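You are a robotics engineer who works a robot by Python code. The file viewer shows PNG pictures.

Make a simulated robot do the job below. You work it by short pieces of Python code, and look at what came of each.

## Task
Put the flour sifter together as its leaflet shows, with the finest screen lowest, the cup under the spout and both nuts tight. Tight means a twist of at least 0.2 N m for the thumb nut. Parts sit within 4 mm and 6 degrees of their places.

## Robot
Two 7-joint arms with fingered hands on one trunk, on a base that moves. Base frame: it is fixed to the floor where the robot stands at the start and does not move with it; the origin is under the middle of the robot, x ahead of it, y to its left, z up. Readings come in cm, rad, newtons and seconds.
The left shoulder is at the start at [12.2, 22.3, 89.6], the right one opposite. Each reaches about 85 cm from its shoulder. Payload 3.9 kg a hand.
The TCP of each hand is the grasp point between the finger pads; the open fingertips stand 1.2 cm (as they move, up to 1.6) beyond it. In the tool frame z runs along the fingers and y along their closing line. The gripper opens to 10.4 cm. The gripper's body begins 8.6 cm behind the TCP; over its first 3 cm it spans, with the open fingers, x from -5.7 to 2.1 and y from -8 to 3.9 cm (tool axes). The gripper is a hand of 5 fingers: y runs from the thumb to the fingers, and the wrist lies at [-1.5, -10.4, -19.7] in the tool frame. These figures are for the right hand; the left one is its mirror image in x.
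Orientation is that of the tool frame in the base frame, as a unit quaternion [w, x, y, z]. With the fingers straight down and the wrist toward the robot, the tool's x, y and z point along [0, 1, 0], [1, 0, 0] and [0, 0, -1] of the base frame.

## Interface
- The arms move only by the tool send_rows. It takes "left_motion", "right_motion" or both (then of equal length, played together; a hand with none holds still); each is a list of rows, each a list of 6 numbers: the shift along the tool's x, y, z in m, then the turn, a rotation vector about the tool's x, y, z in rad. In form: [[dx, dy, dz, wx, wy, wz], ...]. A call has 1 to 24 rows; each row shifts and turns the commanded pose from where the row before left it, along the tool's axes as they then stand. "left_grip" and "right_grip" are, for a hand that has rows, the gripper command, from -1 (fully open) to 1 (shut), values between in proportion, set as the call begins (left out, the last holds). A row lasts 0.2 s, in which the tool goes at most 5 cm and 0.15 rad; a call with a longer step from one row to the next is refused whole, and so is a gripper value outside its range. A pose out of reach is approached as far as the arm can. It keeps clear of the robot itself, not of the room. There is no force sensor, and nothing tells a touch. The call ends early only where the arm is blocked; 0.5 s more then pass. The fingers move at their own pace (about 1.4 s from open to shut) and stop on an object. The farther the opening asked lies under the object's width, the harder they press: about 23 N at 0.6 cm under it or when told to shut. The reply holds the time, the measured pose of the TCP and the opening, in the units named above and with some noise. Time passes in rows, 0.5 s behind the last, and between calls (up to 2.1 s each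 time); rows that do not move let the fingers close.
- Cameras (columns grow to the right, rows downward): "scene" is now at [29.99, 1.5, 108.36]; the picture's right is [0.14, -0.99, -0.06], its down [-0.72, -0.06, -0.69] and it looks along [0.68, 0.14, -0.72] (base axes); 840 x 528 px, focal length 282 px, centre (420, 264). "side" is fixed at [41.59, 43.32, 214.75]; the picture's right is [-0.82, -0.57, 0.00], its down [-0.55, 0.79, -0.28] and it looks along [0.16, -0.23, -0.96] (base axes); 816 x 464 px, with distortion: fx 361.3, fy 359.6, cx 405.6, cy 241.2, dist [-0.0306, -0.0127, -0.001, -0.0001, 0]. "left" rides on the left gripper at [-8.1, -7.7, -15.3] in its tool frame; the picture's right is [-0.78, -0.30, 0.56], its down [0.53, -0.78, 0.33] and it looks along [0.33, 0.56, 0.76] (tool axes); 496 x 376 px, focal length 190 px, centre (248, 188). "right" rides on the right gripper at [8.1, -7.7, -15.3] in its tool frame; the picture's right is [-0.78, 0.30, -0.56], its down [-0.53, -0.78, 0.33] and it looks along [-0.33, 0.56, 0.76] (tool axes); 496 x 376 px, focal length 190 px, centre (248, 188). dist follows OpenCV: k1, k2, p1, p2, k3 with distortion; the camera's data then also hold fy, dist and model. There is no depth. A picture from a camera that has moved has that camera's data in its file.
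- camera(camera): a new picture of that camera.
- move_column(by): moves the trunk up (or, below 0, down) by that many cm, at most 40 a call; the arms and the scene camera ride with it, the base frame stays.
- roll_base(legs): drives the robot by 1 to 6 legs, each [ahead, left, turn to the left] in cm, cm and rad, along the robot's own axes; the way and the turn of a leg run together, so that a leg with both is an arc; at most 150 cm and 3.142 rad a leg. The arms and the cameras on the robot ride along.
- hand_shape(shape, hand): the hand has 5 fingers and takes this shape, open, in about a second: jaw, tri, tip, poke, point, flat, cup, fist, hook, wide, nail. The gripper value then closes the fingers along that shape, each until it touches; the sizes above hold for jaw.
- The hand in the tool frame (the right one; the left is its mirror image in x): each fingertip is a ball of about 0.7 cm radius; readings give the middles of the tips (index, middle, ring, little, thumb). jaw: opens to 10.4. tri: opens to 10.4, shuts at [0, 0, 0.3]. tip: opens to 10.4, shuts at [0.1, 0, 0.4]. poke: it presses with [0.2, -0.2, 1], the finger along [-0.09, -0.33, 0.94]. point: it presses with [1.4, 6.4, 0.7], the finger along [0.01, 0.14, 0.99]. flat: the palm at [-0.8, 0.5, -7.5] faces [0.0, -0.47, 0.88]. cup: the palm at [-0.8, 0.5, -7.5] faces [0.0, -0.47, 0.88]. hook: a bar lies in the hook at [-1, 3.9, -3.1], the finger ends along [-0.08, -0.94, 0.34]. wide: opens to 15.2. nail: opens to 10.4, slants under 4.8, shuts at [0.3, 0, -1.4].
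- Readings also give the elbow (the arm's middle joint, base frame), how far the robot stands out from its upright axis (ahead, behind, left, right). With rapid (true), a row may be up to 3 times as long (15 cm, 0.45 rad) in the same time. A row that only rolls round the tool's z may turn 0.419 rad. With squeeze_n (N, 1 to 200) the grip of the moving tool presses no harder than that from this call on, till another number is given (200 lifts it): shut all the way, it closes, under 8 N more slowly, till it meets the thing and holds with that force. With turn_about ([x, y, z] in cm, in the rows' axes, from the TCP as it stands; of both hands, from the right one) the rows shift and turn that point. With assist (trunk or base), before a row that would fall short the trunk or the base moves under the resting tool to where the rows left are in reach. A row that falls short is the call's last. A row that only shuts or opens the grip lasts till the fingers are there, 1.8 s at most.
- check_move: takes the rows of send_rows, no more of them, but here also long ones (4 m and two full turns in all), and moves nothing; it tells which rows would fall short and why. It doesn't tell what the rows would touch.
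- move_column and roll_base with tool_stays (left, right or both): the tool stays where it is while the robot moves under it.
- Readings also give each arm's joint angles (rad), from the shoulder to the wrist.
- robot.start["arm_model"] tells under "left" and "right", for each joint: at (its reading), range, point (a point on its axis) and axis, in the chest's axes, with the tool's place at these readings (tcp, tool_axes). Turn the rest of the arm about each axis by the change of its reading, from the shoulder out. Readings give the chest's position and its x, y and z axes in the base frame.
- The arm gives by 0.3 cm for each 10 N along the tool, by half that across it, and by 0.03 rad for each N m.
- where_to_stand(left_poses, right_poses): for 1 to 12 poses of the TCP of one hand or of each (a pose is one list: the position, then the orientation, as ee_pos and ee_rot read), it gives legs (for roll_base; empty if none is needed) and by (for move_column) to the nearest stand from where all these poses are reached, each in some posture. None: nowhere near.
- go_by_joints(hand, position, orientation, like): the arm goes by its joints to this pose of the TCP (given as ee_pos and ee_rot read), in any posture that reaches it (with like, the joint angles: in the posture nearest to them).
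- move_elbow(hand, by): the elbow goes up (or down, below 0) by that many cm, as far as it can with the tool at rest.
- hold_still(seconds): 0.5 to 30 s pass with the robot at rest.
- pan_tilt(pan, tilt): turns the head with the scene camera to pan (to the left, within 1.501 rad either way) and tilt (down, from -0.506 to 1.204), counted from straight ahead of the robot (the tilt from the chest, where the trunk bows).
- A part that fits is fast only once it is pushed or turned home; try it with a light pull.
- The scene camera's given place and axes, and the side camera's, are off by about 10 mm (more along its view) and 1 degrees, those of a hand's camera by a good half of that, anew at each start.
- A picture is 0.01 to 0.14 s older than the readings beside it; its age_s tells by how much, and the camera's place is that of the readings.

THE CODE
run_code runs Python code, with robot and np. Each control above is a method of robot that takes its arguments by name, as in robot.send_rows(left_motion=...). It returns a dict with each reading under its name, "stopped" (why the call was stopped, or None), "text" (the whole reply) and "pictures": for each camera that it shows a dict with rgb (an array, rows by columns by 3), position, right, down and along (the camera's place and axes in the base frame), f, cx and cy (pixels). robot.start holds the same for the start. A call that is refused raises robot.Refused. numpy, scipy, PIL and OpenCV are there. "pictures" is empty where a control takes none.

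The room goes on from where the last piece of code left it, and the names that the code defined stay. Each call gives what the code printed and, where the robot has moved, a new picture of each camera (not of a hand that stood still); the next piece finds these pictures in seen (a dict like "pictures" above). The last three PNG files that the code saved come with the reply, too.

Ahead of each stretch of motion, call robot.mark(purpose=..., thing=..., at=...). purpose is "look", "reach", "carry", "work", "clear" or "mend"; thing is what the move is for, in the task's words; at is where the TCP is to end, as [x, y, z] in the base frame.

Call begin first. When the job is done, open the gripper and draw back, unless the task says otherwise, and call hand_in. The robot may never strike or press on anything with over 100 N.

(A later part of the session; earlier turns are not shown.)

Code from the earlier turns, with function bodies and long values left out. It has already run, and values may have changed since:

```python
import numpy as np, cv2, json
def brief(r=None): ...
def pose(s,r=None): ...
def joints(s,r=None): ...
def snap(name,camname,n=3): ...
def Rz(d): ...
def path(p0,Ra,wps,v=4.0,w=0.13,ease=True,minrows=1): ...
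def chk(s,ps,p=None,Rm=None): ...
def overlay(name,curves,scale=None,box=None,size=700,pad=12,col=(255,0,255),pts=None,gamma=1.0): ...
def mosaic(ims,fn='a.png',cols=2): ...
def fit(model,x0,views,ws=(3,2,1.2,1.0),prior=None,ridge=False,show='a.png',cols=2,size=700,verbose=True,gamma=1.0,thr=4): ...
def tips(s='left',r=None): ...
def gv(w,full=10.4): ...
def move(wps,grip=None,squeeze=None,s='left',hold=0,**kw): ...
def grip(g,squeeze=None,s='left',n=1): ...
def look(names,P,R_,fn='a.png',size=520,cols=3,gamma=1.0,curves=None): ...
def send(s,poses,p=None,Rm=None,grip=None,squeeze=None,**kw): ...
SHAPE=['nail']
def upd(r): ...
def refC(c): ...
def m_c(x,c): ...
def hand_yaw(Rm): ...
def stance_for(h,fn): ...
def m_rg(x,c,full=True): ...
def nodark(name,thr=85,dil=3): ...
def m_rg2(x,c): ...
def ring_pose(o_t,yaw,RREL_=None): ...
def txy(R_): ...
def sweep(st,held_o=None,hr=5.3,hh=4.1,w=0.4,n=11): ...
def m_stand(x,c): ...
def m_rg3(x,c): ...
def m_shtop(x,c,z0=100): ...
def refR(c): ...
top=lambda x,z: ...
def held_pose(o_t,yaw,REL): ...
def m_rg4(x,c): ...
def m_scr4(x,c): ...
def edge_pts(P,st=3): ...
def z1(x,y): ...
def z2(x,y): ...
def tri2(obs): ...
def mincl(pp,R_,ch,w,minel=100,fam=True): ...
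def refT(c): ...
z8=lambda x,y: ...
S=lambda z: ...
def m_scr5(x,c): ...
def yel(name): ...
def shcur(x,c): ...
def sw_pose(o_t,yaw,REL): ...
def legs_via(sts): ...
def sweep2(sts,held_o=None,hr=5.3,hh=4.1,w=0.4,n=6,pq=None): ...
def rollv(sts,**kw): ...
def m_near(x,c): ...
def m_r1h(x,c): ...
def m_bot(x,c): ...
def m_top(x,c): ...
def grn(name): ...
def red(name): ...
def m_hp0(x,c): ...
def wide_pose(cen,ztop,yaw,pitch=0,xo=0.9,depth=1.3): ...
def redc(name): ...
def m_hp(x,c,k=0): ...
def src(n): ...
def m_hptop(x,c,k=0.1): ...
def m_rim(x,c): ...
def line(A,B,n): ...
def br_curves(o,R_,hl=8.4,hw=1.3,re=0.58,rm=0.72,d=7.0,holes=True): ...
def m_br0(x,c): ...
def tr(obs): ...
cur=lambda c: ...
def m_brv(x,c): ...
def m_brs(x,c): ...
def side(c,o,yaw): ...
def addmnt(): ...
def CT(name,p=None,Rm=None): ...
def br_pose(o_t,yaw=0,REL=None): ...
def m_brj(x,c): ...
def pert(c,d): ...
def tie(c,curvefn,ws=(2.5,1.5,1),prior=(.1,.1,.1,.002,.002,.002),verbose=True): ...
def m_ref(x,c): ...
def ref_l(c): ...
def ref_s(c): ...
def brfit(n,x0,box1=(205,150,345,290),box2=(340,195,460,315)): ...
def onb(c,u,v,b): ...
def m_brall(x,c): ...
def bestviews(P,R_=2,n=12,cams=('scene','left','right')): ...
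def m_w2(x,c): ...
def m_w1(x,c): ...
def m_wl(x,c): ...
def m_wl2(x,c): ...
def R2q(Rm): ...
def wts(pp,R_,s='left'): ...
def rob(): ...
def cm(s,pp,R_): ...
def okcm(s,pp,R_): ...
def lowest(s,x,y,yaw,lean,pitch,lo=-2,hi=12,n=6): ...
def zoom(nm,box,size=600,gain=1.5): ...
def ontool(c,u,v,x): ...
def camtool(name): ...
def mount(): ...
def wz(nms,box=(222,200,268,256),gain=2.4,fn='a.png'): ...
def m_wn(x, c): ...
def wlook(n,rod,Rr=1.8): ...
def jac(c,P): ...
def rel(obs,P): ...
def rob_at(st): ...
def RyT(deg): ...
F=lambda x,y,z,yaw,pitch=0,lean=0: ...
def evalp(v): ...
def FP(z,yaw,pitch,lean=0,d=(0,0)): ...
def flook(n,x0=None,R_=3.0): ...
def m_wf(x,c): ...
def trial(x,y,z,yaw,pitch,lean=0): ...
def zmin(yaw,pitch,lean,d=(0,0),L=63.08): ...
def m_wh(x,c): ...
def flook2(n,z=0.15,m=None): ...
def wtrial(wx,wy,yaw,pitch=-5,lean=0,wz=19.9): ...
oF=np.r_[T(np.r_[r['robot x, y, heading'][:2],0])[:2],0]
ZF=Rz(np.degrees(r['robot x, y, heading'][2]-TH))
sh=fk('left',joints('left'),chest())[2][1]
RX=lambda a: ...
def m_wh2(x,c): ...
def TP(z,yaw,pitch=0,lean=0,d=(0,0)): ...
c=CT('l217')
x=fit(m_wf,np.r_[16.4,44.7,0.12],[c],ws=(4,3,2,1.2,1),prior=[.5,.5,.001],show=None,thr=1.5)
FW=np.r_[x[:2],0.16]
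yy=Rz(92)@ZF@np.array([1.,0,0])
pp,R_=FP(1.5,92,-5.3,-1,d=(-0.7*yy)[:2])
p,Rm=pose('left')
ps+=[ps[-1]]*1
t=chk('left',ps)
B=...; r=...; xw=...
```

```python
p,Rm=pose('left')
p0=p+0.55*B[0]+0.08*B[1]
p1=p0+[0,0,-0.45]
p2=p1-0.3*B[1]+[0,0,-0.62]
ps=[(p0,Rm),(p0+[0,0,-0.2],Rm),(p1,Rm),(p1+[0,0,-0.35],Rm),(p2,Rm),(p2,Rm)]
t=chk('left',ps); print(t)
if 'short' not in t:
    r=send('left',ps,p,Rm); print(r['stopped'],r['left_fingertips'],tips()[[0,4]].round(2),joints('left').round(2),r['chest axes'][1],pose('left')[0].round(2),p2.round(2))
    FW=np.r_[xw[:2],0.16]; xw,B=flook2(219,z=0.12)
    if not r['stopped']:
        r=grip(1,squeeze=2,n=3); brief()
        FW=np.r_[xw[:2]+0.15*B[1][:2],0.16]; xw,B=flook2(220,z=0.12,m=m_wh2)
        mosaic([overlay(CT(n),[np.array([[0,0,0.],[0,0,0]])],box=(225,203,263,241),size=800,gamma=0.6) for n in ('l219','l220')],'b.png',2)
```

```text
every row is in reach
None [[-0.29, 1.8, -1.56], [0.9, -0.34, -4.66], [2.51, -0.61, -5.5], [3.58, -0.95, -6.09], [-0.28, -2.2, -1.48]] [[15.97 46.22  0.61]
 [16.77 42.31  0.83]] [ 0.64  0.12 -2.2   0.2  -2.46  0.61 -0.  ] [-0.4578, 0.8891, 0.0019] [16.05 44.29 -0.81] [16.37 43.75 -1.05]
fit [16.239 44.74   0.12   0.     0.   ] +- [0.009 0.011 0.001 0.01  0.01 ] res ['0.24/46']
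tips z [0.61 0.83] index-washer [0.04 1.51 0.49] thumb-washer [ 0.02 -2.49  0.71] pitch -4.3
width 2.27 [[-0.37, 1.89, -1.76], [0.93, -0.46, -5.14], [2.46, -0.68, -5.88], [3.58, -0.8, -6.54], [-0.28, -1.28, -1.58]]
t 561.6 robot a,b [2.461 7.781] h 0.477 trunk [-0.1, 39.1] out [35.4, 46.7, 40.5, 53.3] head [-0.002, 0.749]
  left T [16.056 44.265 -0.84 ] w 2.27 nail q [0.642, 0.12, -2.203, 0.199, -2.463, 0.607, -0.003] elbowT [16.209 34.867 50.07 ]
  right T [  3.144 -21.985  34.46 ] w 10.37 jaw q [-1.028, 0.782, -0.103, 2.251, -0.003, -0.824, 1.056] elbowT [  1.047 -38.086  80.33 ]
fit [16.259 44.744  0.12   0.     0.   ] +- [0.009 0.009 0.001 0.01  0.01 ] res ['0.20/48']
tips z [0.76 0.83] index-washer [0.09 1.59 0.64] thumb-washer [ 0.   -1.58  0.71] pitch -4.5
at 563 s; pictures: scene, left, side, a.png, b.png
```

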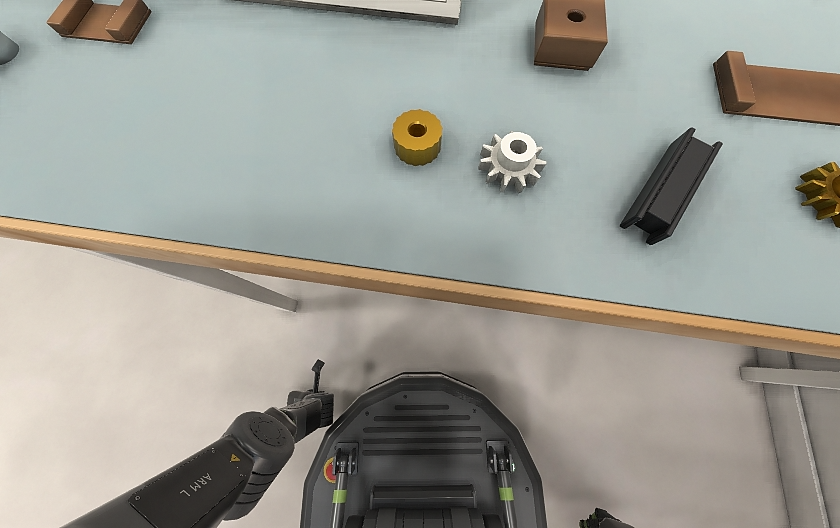

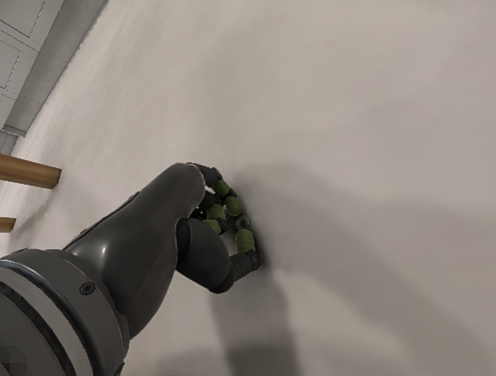

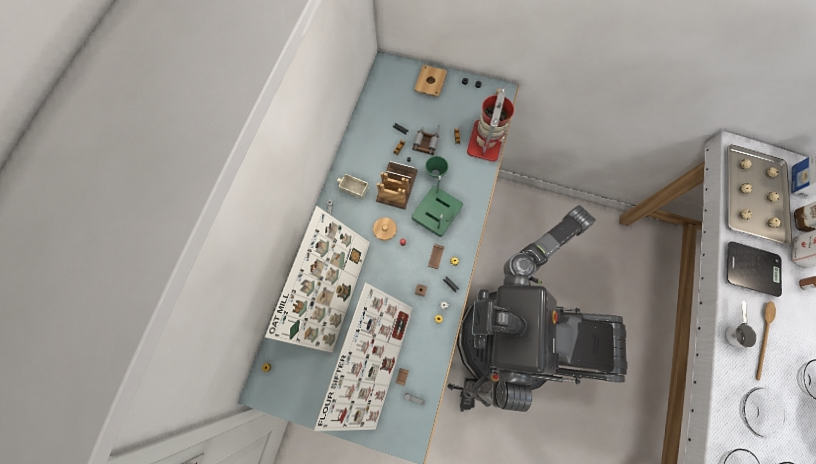

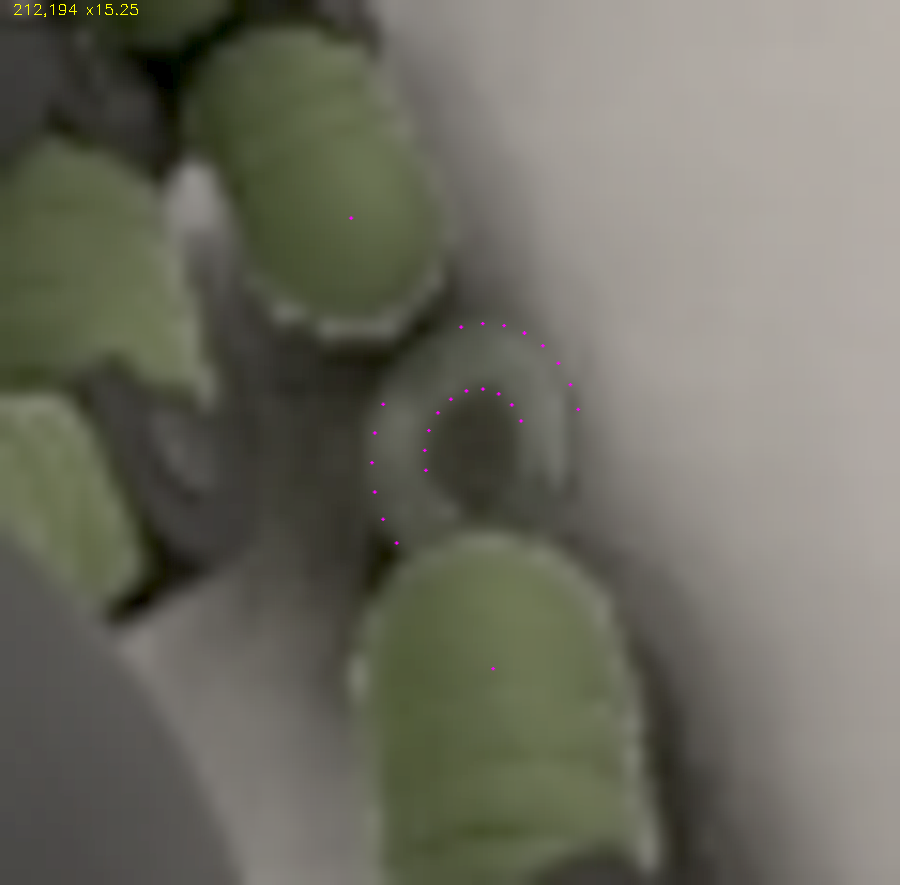

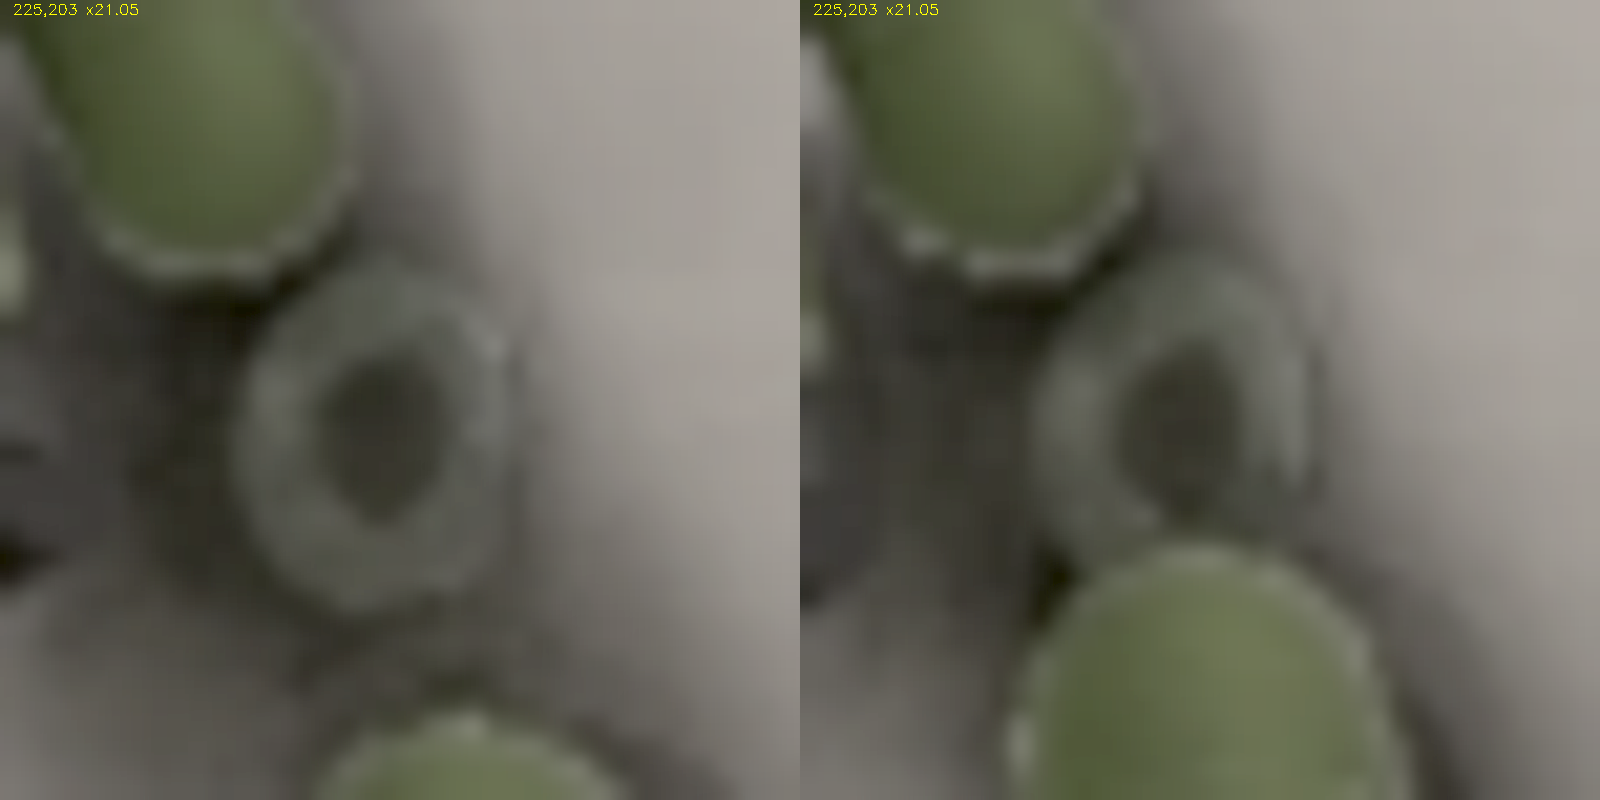

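```python
r=grip(1,squeeze=3.5,n=3); brief()
FW=np.r_[xw[:2]+0.25*B[1][:2],0.16]; xw,B=flook2(221,z=0.12,m=m_wh2)
mosaic([overlay(CT(n),[np.array([[0,0,0.],[0,0,0]])],box=(225,203,263,241),size=800,gamma=0.6) for n in ('l220','l221')],'b.png',2)
```

```text
width 2.22 [[-0.32, 1.78, -1.7], [0.9, -0.28, -5.28], [2.49, -0.56, -6.06], [3.62, -0.73, -6.69], [-0.27, -1.23, -1.56]]
t 565.7 robot a,b [2.454 7.794] h 0.477 trunk [-0.1, 39.1] out [35.4, 46.7, 40.5, 53.3] head [-0.002, 0.749]
  left T [16.047 44.3   -0.85 ] w 2.22 nail q [0.642, 0.12, -2.203, 0.199, -2.463, 0.606, -0.005] elbowT [16.209 34.867 50.07 ]
  right T [  3.144 -21.985  34.46 ] w 10.37 jaw q [-1.028, 0.782, -0.103, 2.251, -0.003, -0.824, 1.056] elbowT [  1.047 -38.086  80.33 ]
fit [16.254 44.726  0.12   0.     0.   ] +- [0.009 0.009 0.001 0.01  0.01 ] res ['0.19/46']
tips z [0.7 0.8] index-washer [0.05 1.53 0.58] thumb-washer [-0.   -1.48  0.68] pitch -4.6
at 567 s; pictures: scene, side, a.png, b.png
```

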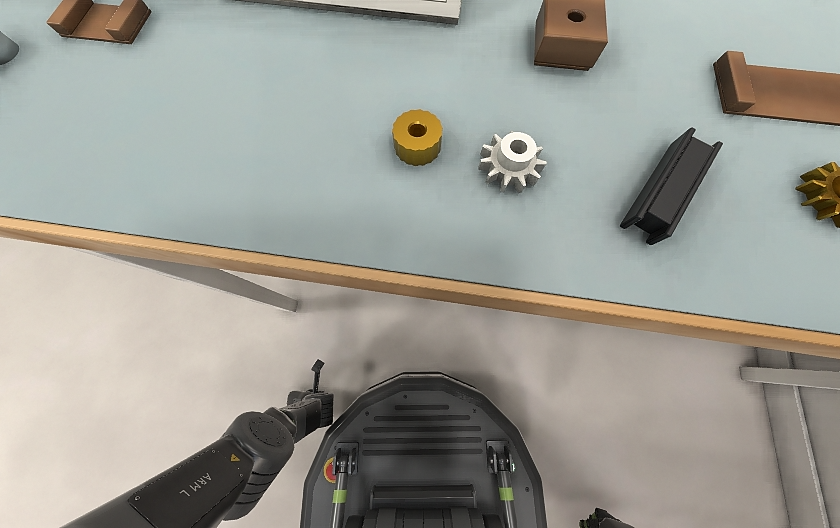

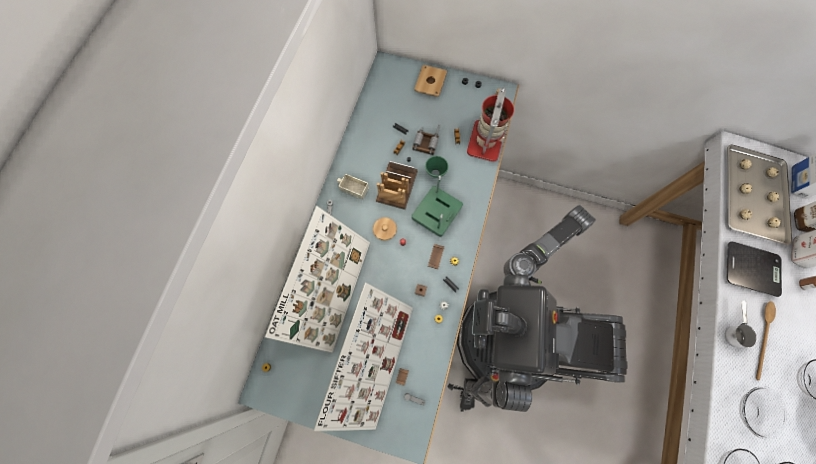

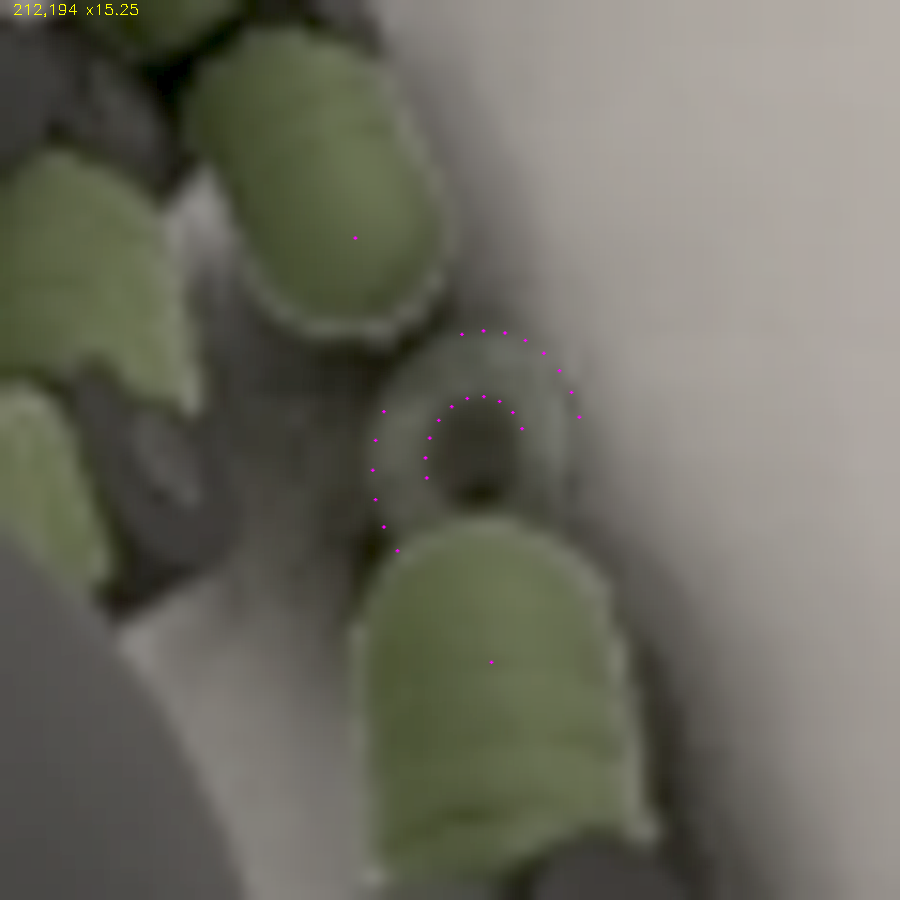

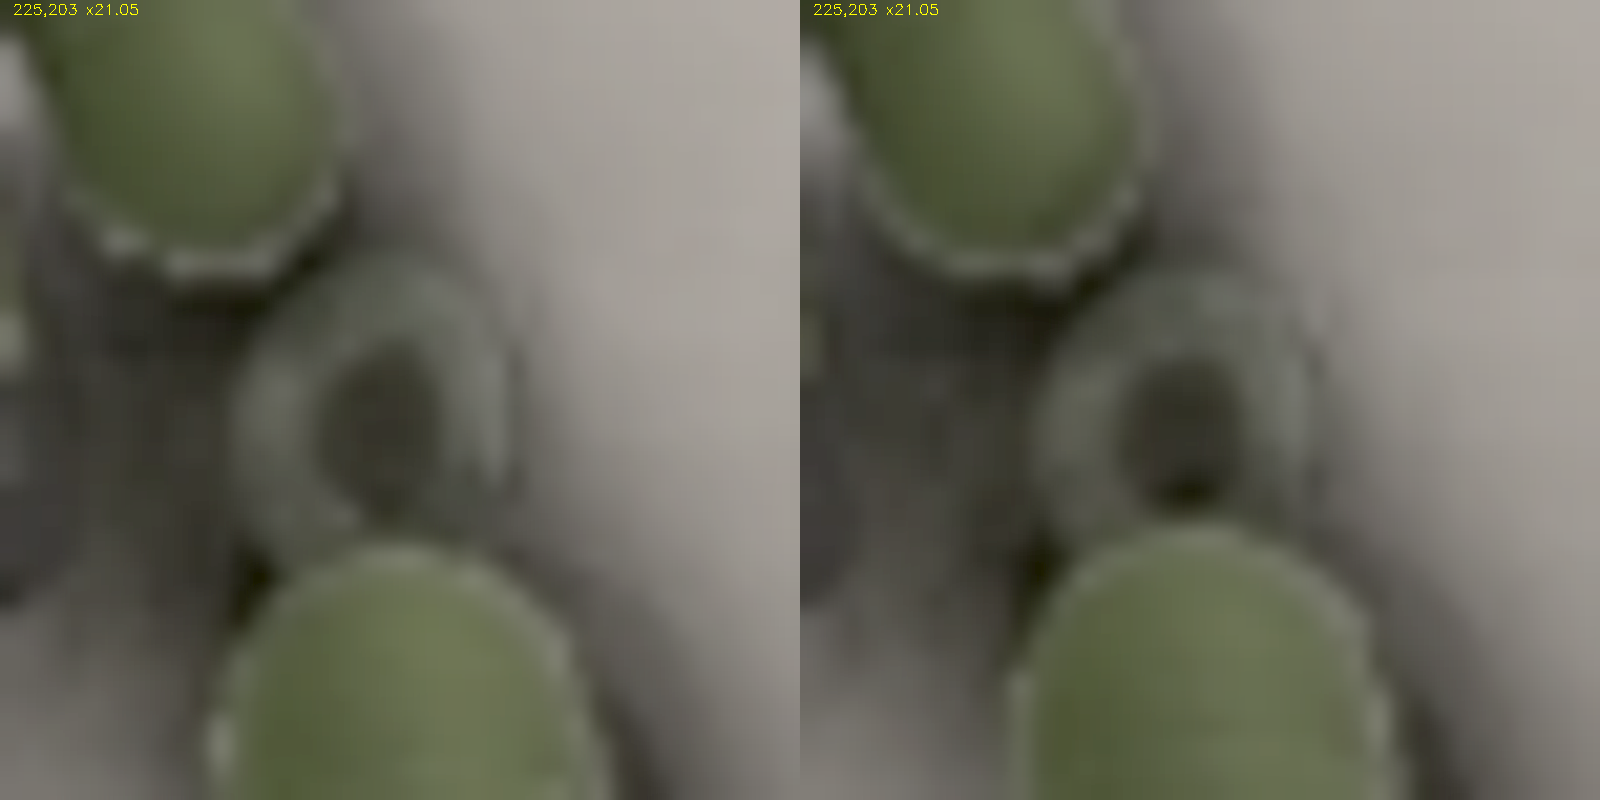

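```python
r=grip(1,squeeze=5.5,n=3); brief()
FW=np.r_[xw[:2]+0.2*B[1][:2],0.16]; xw,B=flook2(222,z=0.12,m=m_wh2)
mosaic([overlay(CT(n),[np.array([[0,0,0.],[0,0,0]])],box=(225,203,263,241),size=800,gamma=0.6) for n in ('l221','l222')],'b.png',2)
```

```text
width 2.05 [[-0.32, 1.78, -1.7], [0.89, -0.16, -5.8], [2.55, -0.5, -6.37], [3.64, -0.57, -7.06], [-0.32, -1.02, -1.62]]
t 570.0 robot a,b [2.454 7.794] h 0.477 trunk [-0.1, 39.1] out [35.4, 46.7, 40.5, 53.3] head [-0.002, 0.749]
  left T [16.158 44.316 -0.74 ] w 2.05 nail q [0.642, 0.122, -2.203, 0.199, -2.463, 0.604, -0.005] elbowT [15.719 34.693 49.84 ]
  right T [  3.144 -21.985  34.46 ] w 10.37 jaw q [-1.028, 0.782, -0.103, 2.251, -0.003, -0.824, 1.056] elbowT [  1.047 -38.086  80.33 ]
fit [16.324 44.708  0.12   0.     0.   ] +- [0.01  0.01  0.001 0.01  0.01 ] res ['0.25/47']
tips z [0.81 0.95] index-washer [0.1  1.56 0.69] thumb-washer [ 0.09 -1.24  0.83] pitch -4.5
at 571 s; pictures: scene, side, a.png, b.png
```

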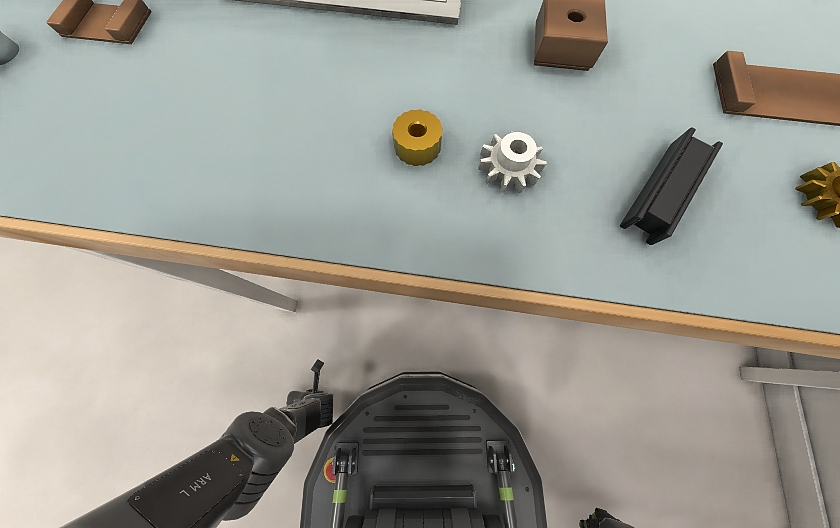

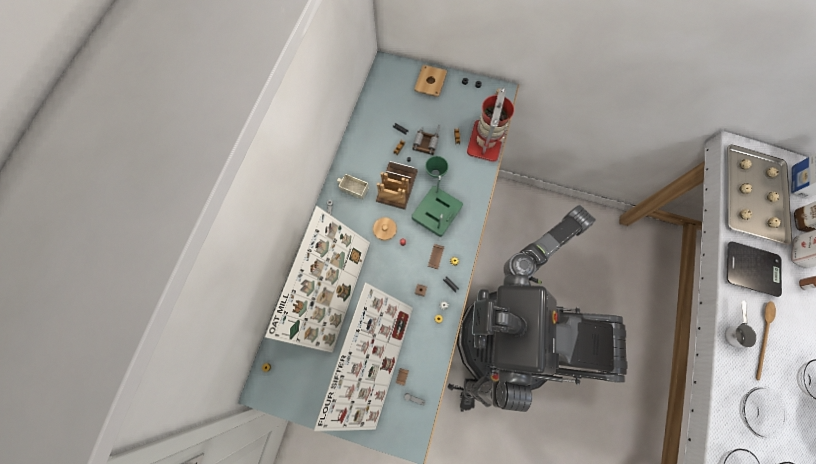

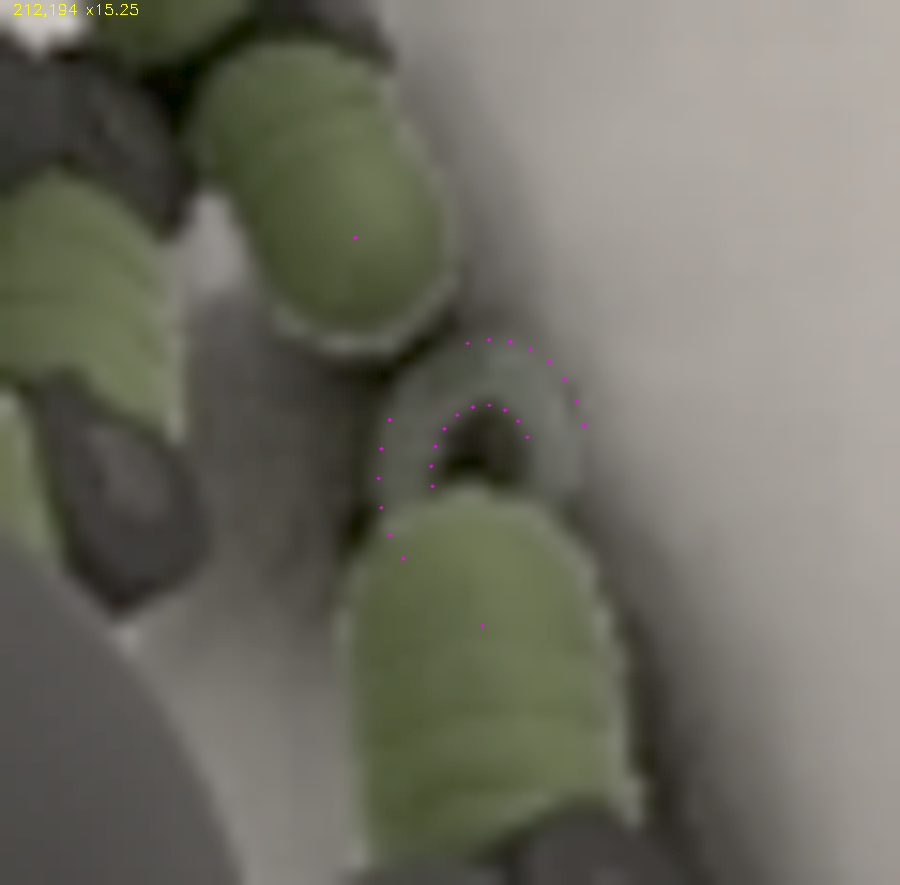

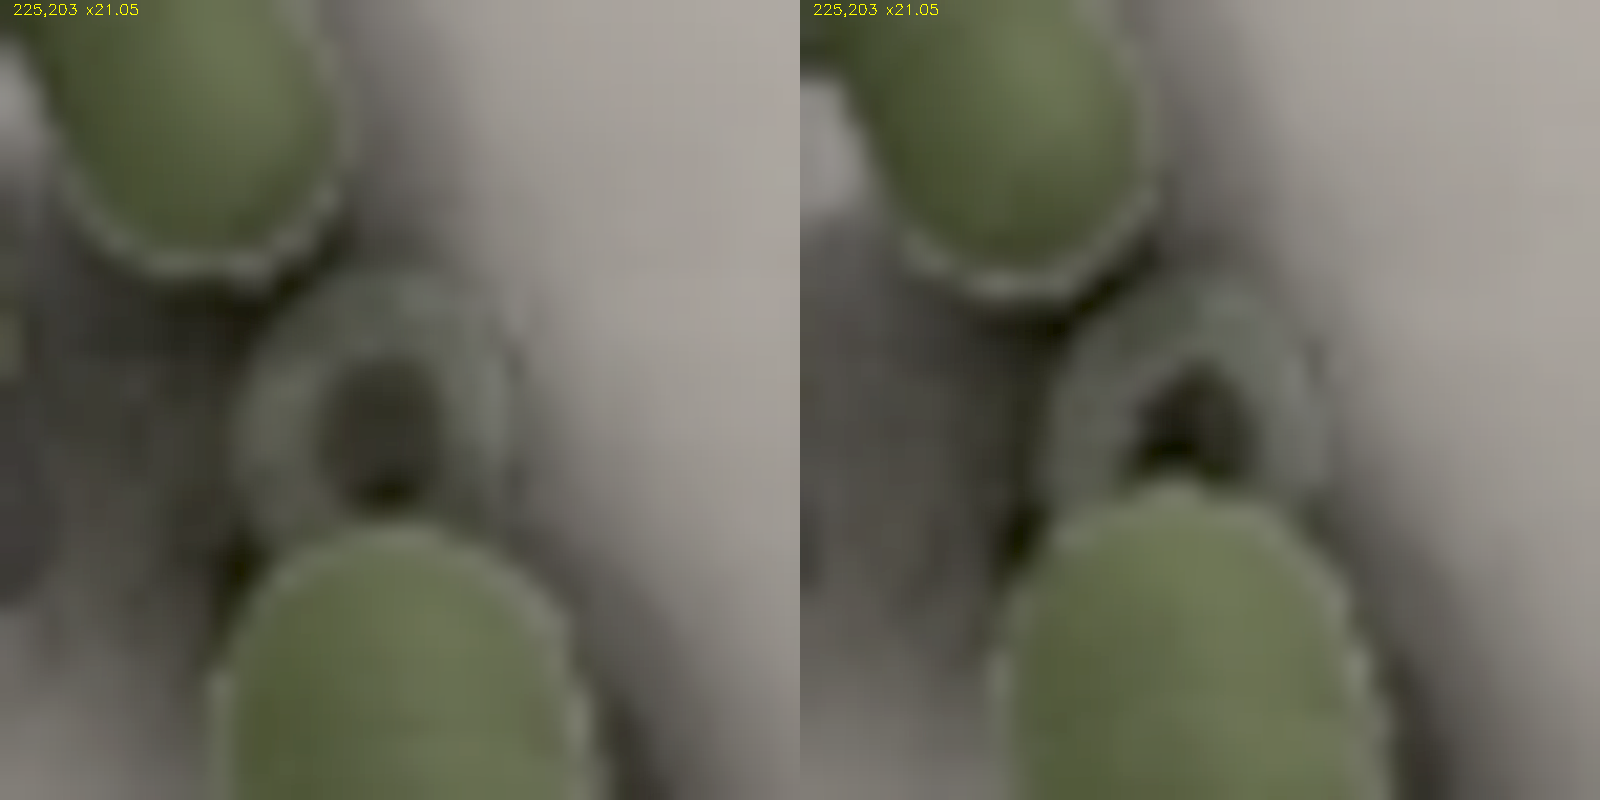

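```python
r=grip(1,squeeze=8,n=3); brief()
FW=np.r_[xw[:2]+0.2*B[1][:2],0.16]; xw,B=flook2(223,z=0.12,m=m_wh2)
mosaic([overlay(CT(n),[np.array([[0,0,0.],[0,0,0]])],box=(225,203,263,241),size=800,gamma=0.6) for n in ('l222','l223')],'b.png',2)
```

```text
width 1.94 [[-0.25, 1.56, -1.65], [0.89, -0.16, -5.8], [2.56, -0.45, -6.43], [3.64, -0.57, -7.06], [-0.21, -0.92, -1.78]]
t 574.0 robot a,b [2.454 7.794] h 0.477 trunk [-0.1, 39.1] out [35.4, 46.7, 40.5, 53.3] head [-0.002, 0.749]
  left T [16.183 44.328 -0.76 ] w 1.94 nail q [0.642, 0.122, -2.203, 0.197, -2.463, 0.602, -0.005] elbowT [15.719 34.693 49.84 ]
  right T [  3.147 -21.975  34.46 ] w 10.37 jaw q [-1.028, 0.782, -0.103, 2.251, -0.003, -0.824, 1.056] elbowT [  1.047 -38.086  80.33 ]
fit [16.33  44.933  0.12  -0.     0.   ] +- [0.011 0.01  0.001 0.01  0.01 ] res ['0.22/43']
tips z [0.76 1.09] index-washer [0.   1.12 0.64] thumb-washer [-0.04 -1.34  0.97] pitch -4.6
at 576 s; pictures: scene, left, side, a.png, b.png
```

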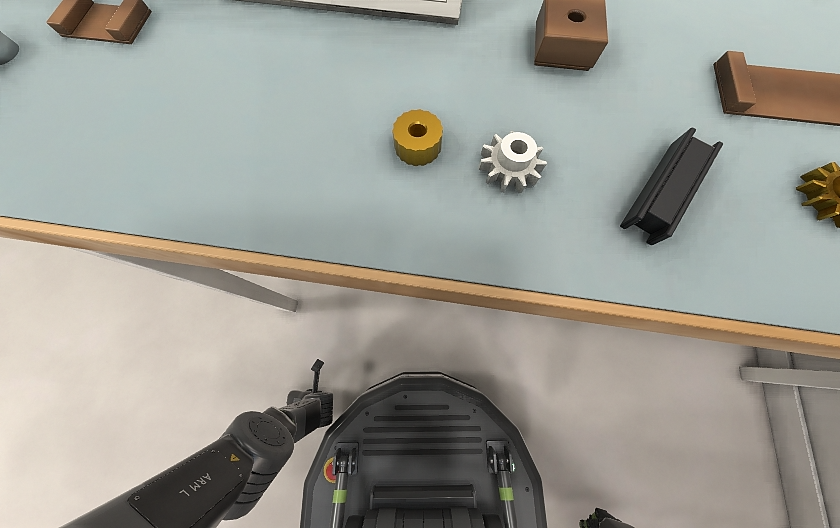

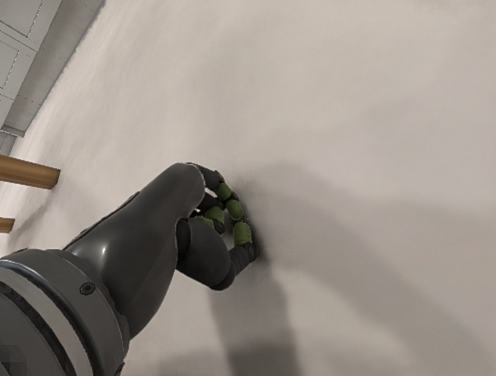

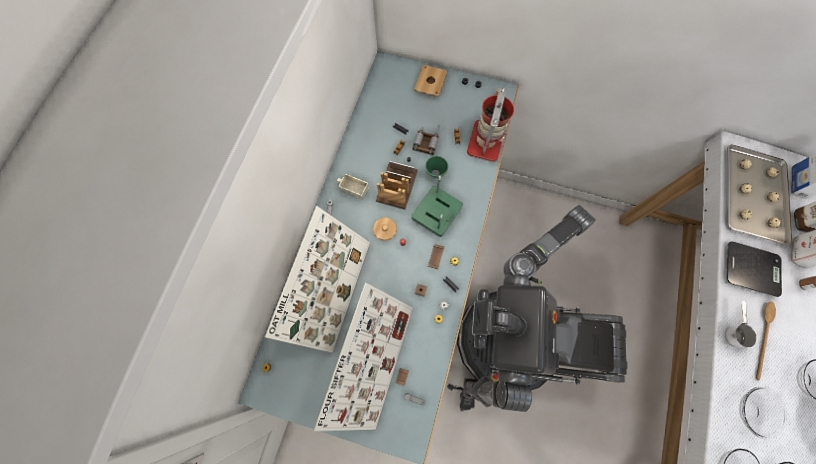

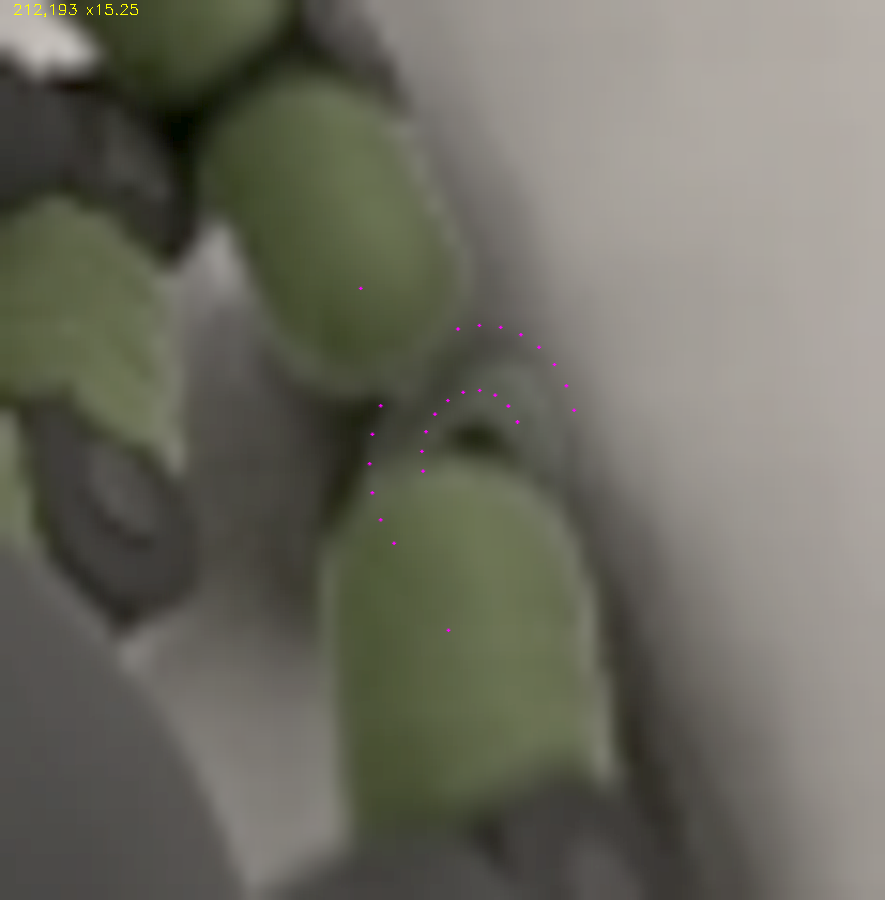

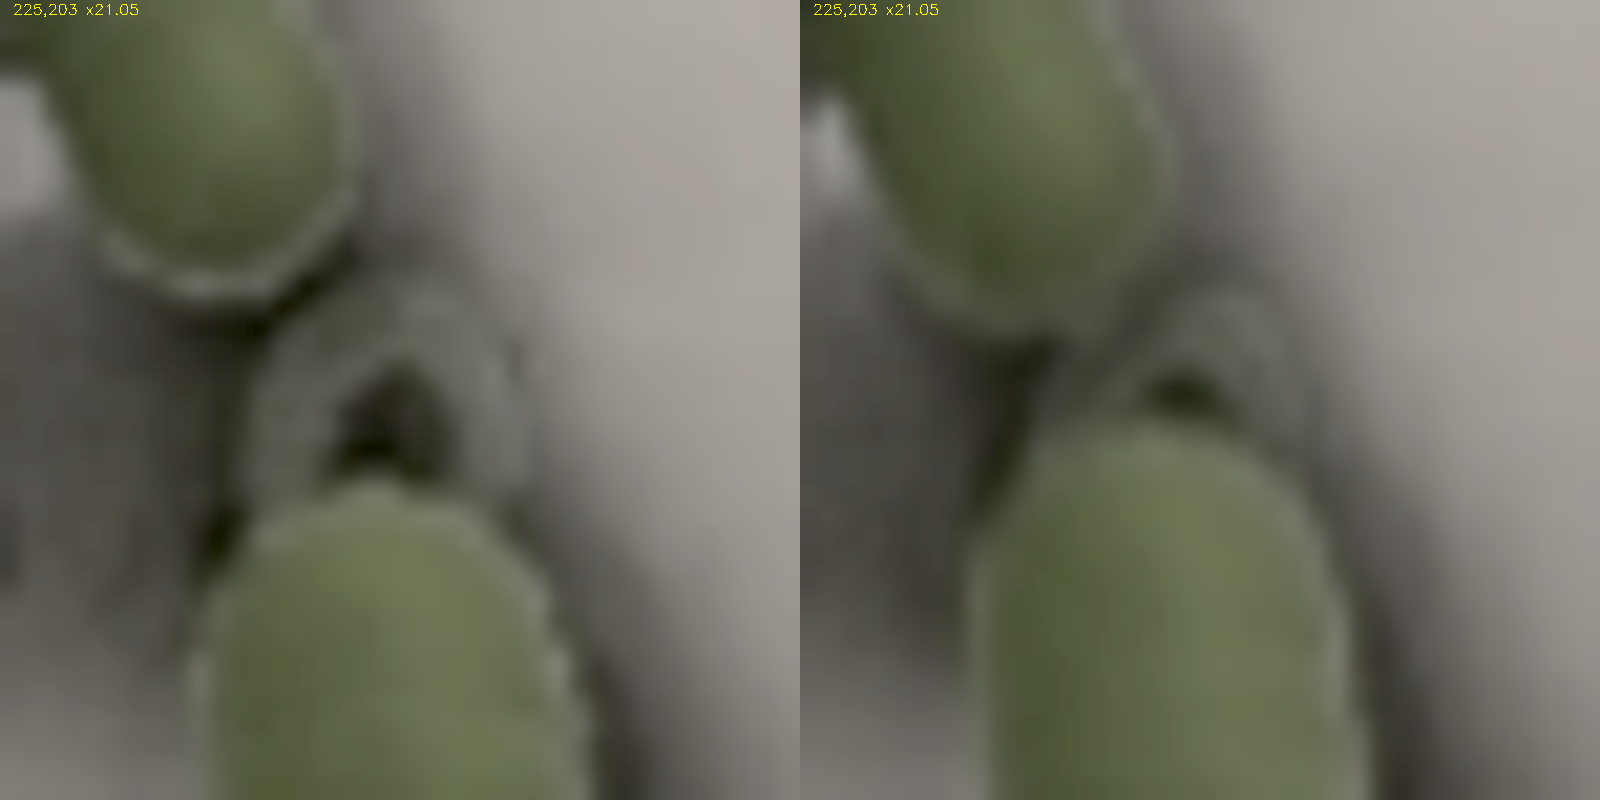

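```python
FW=np.array([16.3,44.72,0.16])
pp,R_=FP(1.45,92,-5.0,-1,d=(-0.3*yy)[:2])
p,Rm=pose('left')
# the command still holds the last press; go to the hover pose from there
pc=p2; ps=[(p+[0,0,0.5],Rm)]; 
r=send('left',[(p+[0,0,0.55],Rm)],p,Rm,grip=gv(1.95),squeeze=1.5)
r=move([(pp,R_)],v=0.4,hold=1); brief(); print(r['left_fingertips'])
xw,B=flook2(224,z=0.12)
```

```text
t 577.2 robot a,b [2.454 7.794] h 0.477 trunk [-0.1, 39.1] out [35.5, 46.7, 40.3, 53.2] head [-0.002, 0.749]
  left T [15.936 44.189 -0.14 ] w 2.07 nail q [0.723, 0.22, -2.255, 0.461, -2.553, 0.705, 0.14] elbowT [17.949 38.546 50.52 ]
  right T [  3.163 -21.96   34.49 ] w 10.37 jaw q [-1.028, 0.782, -0.103, 2.251, -0.003, -0.824, 1.056] elbowT [  1.338 -38.414  80.58 ]
[[-0.32, 1.75, -1.44], [0.99, -0.44, -4.68], [2.5, -0.76, -5.6], [3.59, -0.86, -6.19], [-0.24, -1.83, -1.61]]
fit [16.469 44.745  0.12   0.    -0.   ] +- [0.012 0.016 0.001 0.01  0.01 ] res ['0.41/40']
tips z [1.14 1.62] index-washer [-0.28  1.42  1.02] thumb-washer [-0.36 -2.13  1.5 ] pitch -4.9
at 577 s; pictures: scene, left, side, a.png
```

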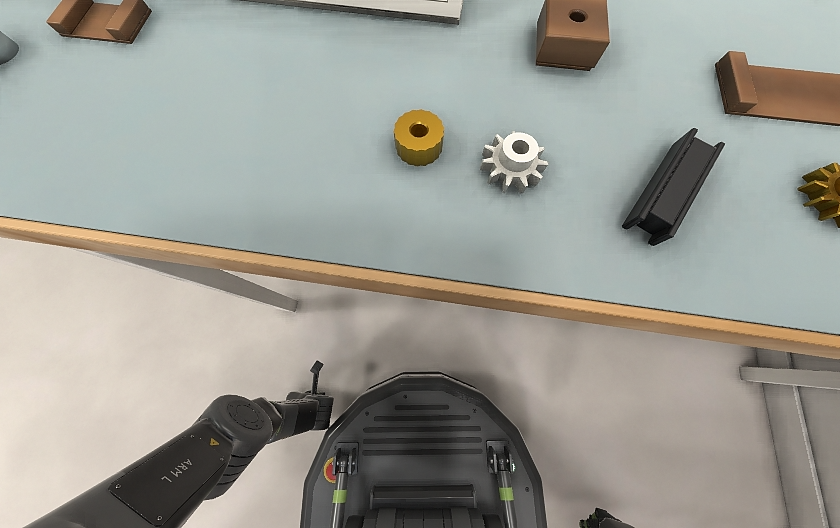

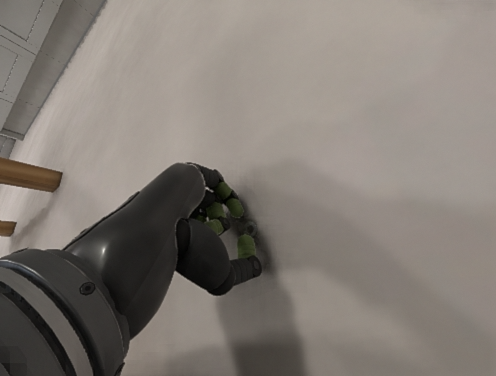

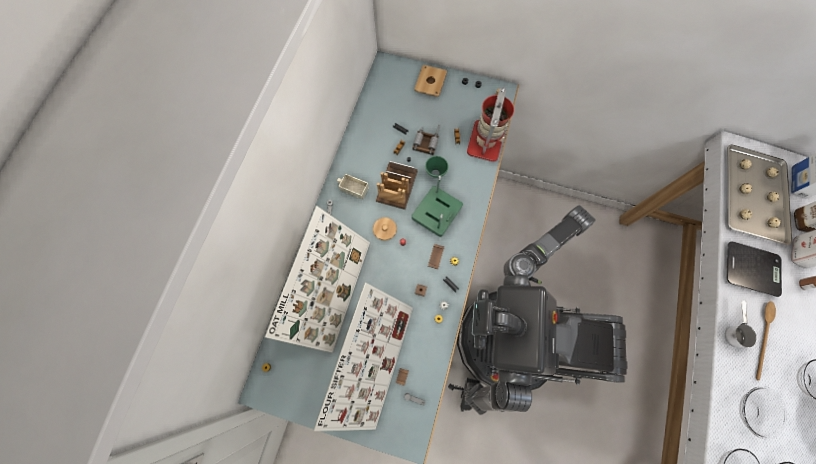

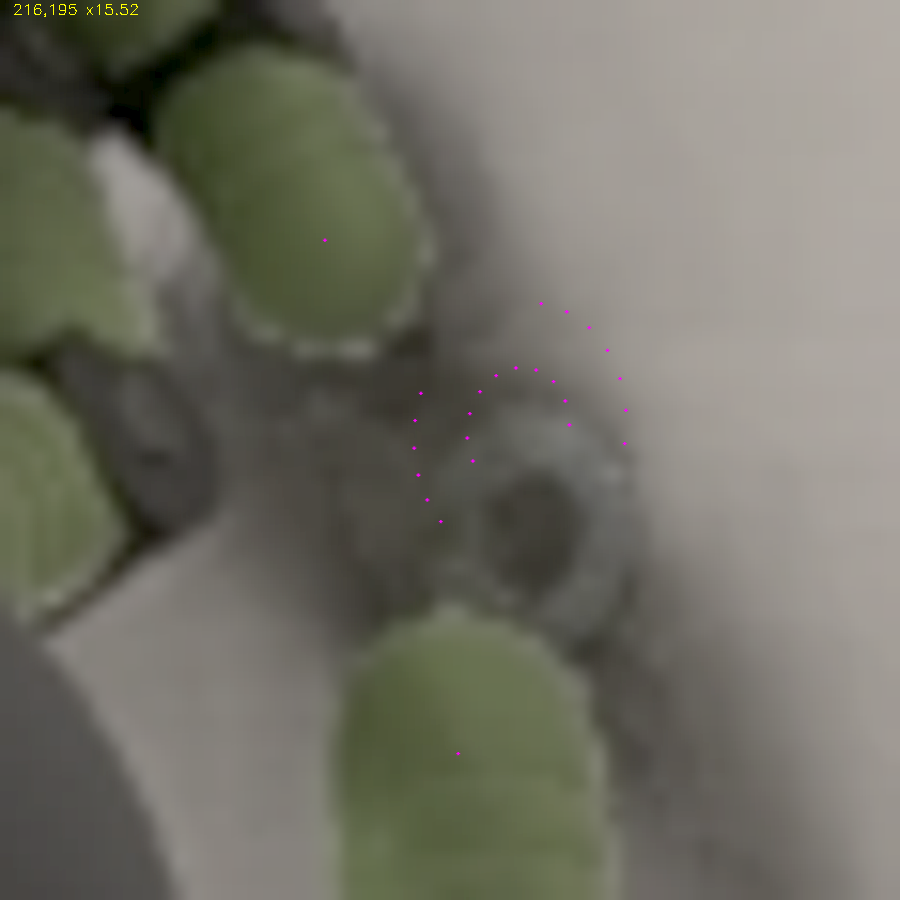

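```python
FW=np.r_[xw[:2]-0.62*B[1][:2],0.16]; xw,B=flook2(225,z=0.12)
FW=np.r_[xw[:2],0.16]; print('robot frame',(ZF.T@(FW-oF)).round(2))
for yaw in (92,98,104):
    yy=Rz(yaw)@ZF@np.array([1.,0,0])
    for pitch in (-5,-5.5,-6):
        pp,R_=FP(0.5,yaw,pitch,0,d=(-1.05*yy)[:2]); w=pp+R_@np.array([1.49,-10.44,-19.72])
        print(yaw,pitch,(ZF.T@(w-sh))[:2].round(1),zmin(yaw,pitch,0,d=(-1.05*yy)[:2]).round(2),cm('left',pp,R_)[:90].split('\n')[0])
```

```text
fit [16.433 44.031  0.12   0.     0.   ] +- [0.009 0.012 0.001 0.01  0.01 ] res ['0.25/46']
tips z [1.14 1.62] index-washer [-0.12  2.11  1.02] thumb-washer [-0.19 -1.44  1.5 ] pitch -4.9
robot frame [19.43 33.64  0.16]
92 -5 [3.1 1.5] 0.69 left hand would fall short: row 1 (row 1: the arm would meet the robot's body; short by 0.
92 -5.5 [3.1 1.7] 0.61 left hand would fall short: row 1 (row 1: the arm would meet the robot's body; short by 0.
92 -6 [3.  1.8] 0.54 every row is in reach
98 -5 [4.1 1.4] 0.74 every row is in reach
98 -5.5 [4.1 1.6] 0.67 every row is in reach
98 -6 [4.  1.7] 0.6 every row is in reach
104 -5 [5.1 1.4] 0.82 every row is in reach
104 -5.5 [5.1 1.6] 0.74 every row is in reach
104 -6 [5.  1.7] 0.67 every row is in reach
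at 577 s; pictures: scene, side, a.png
```

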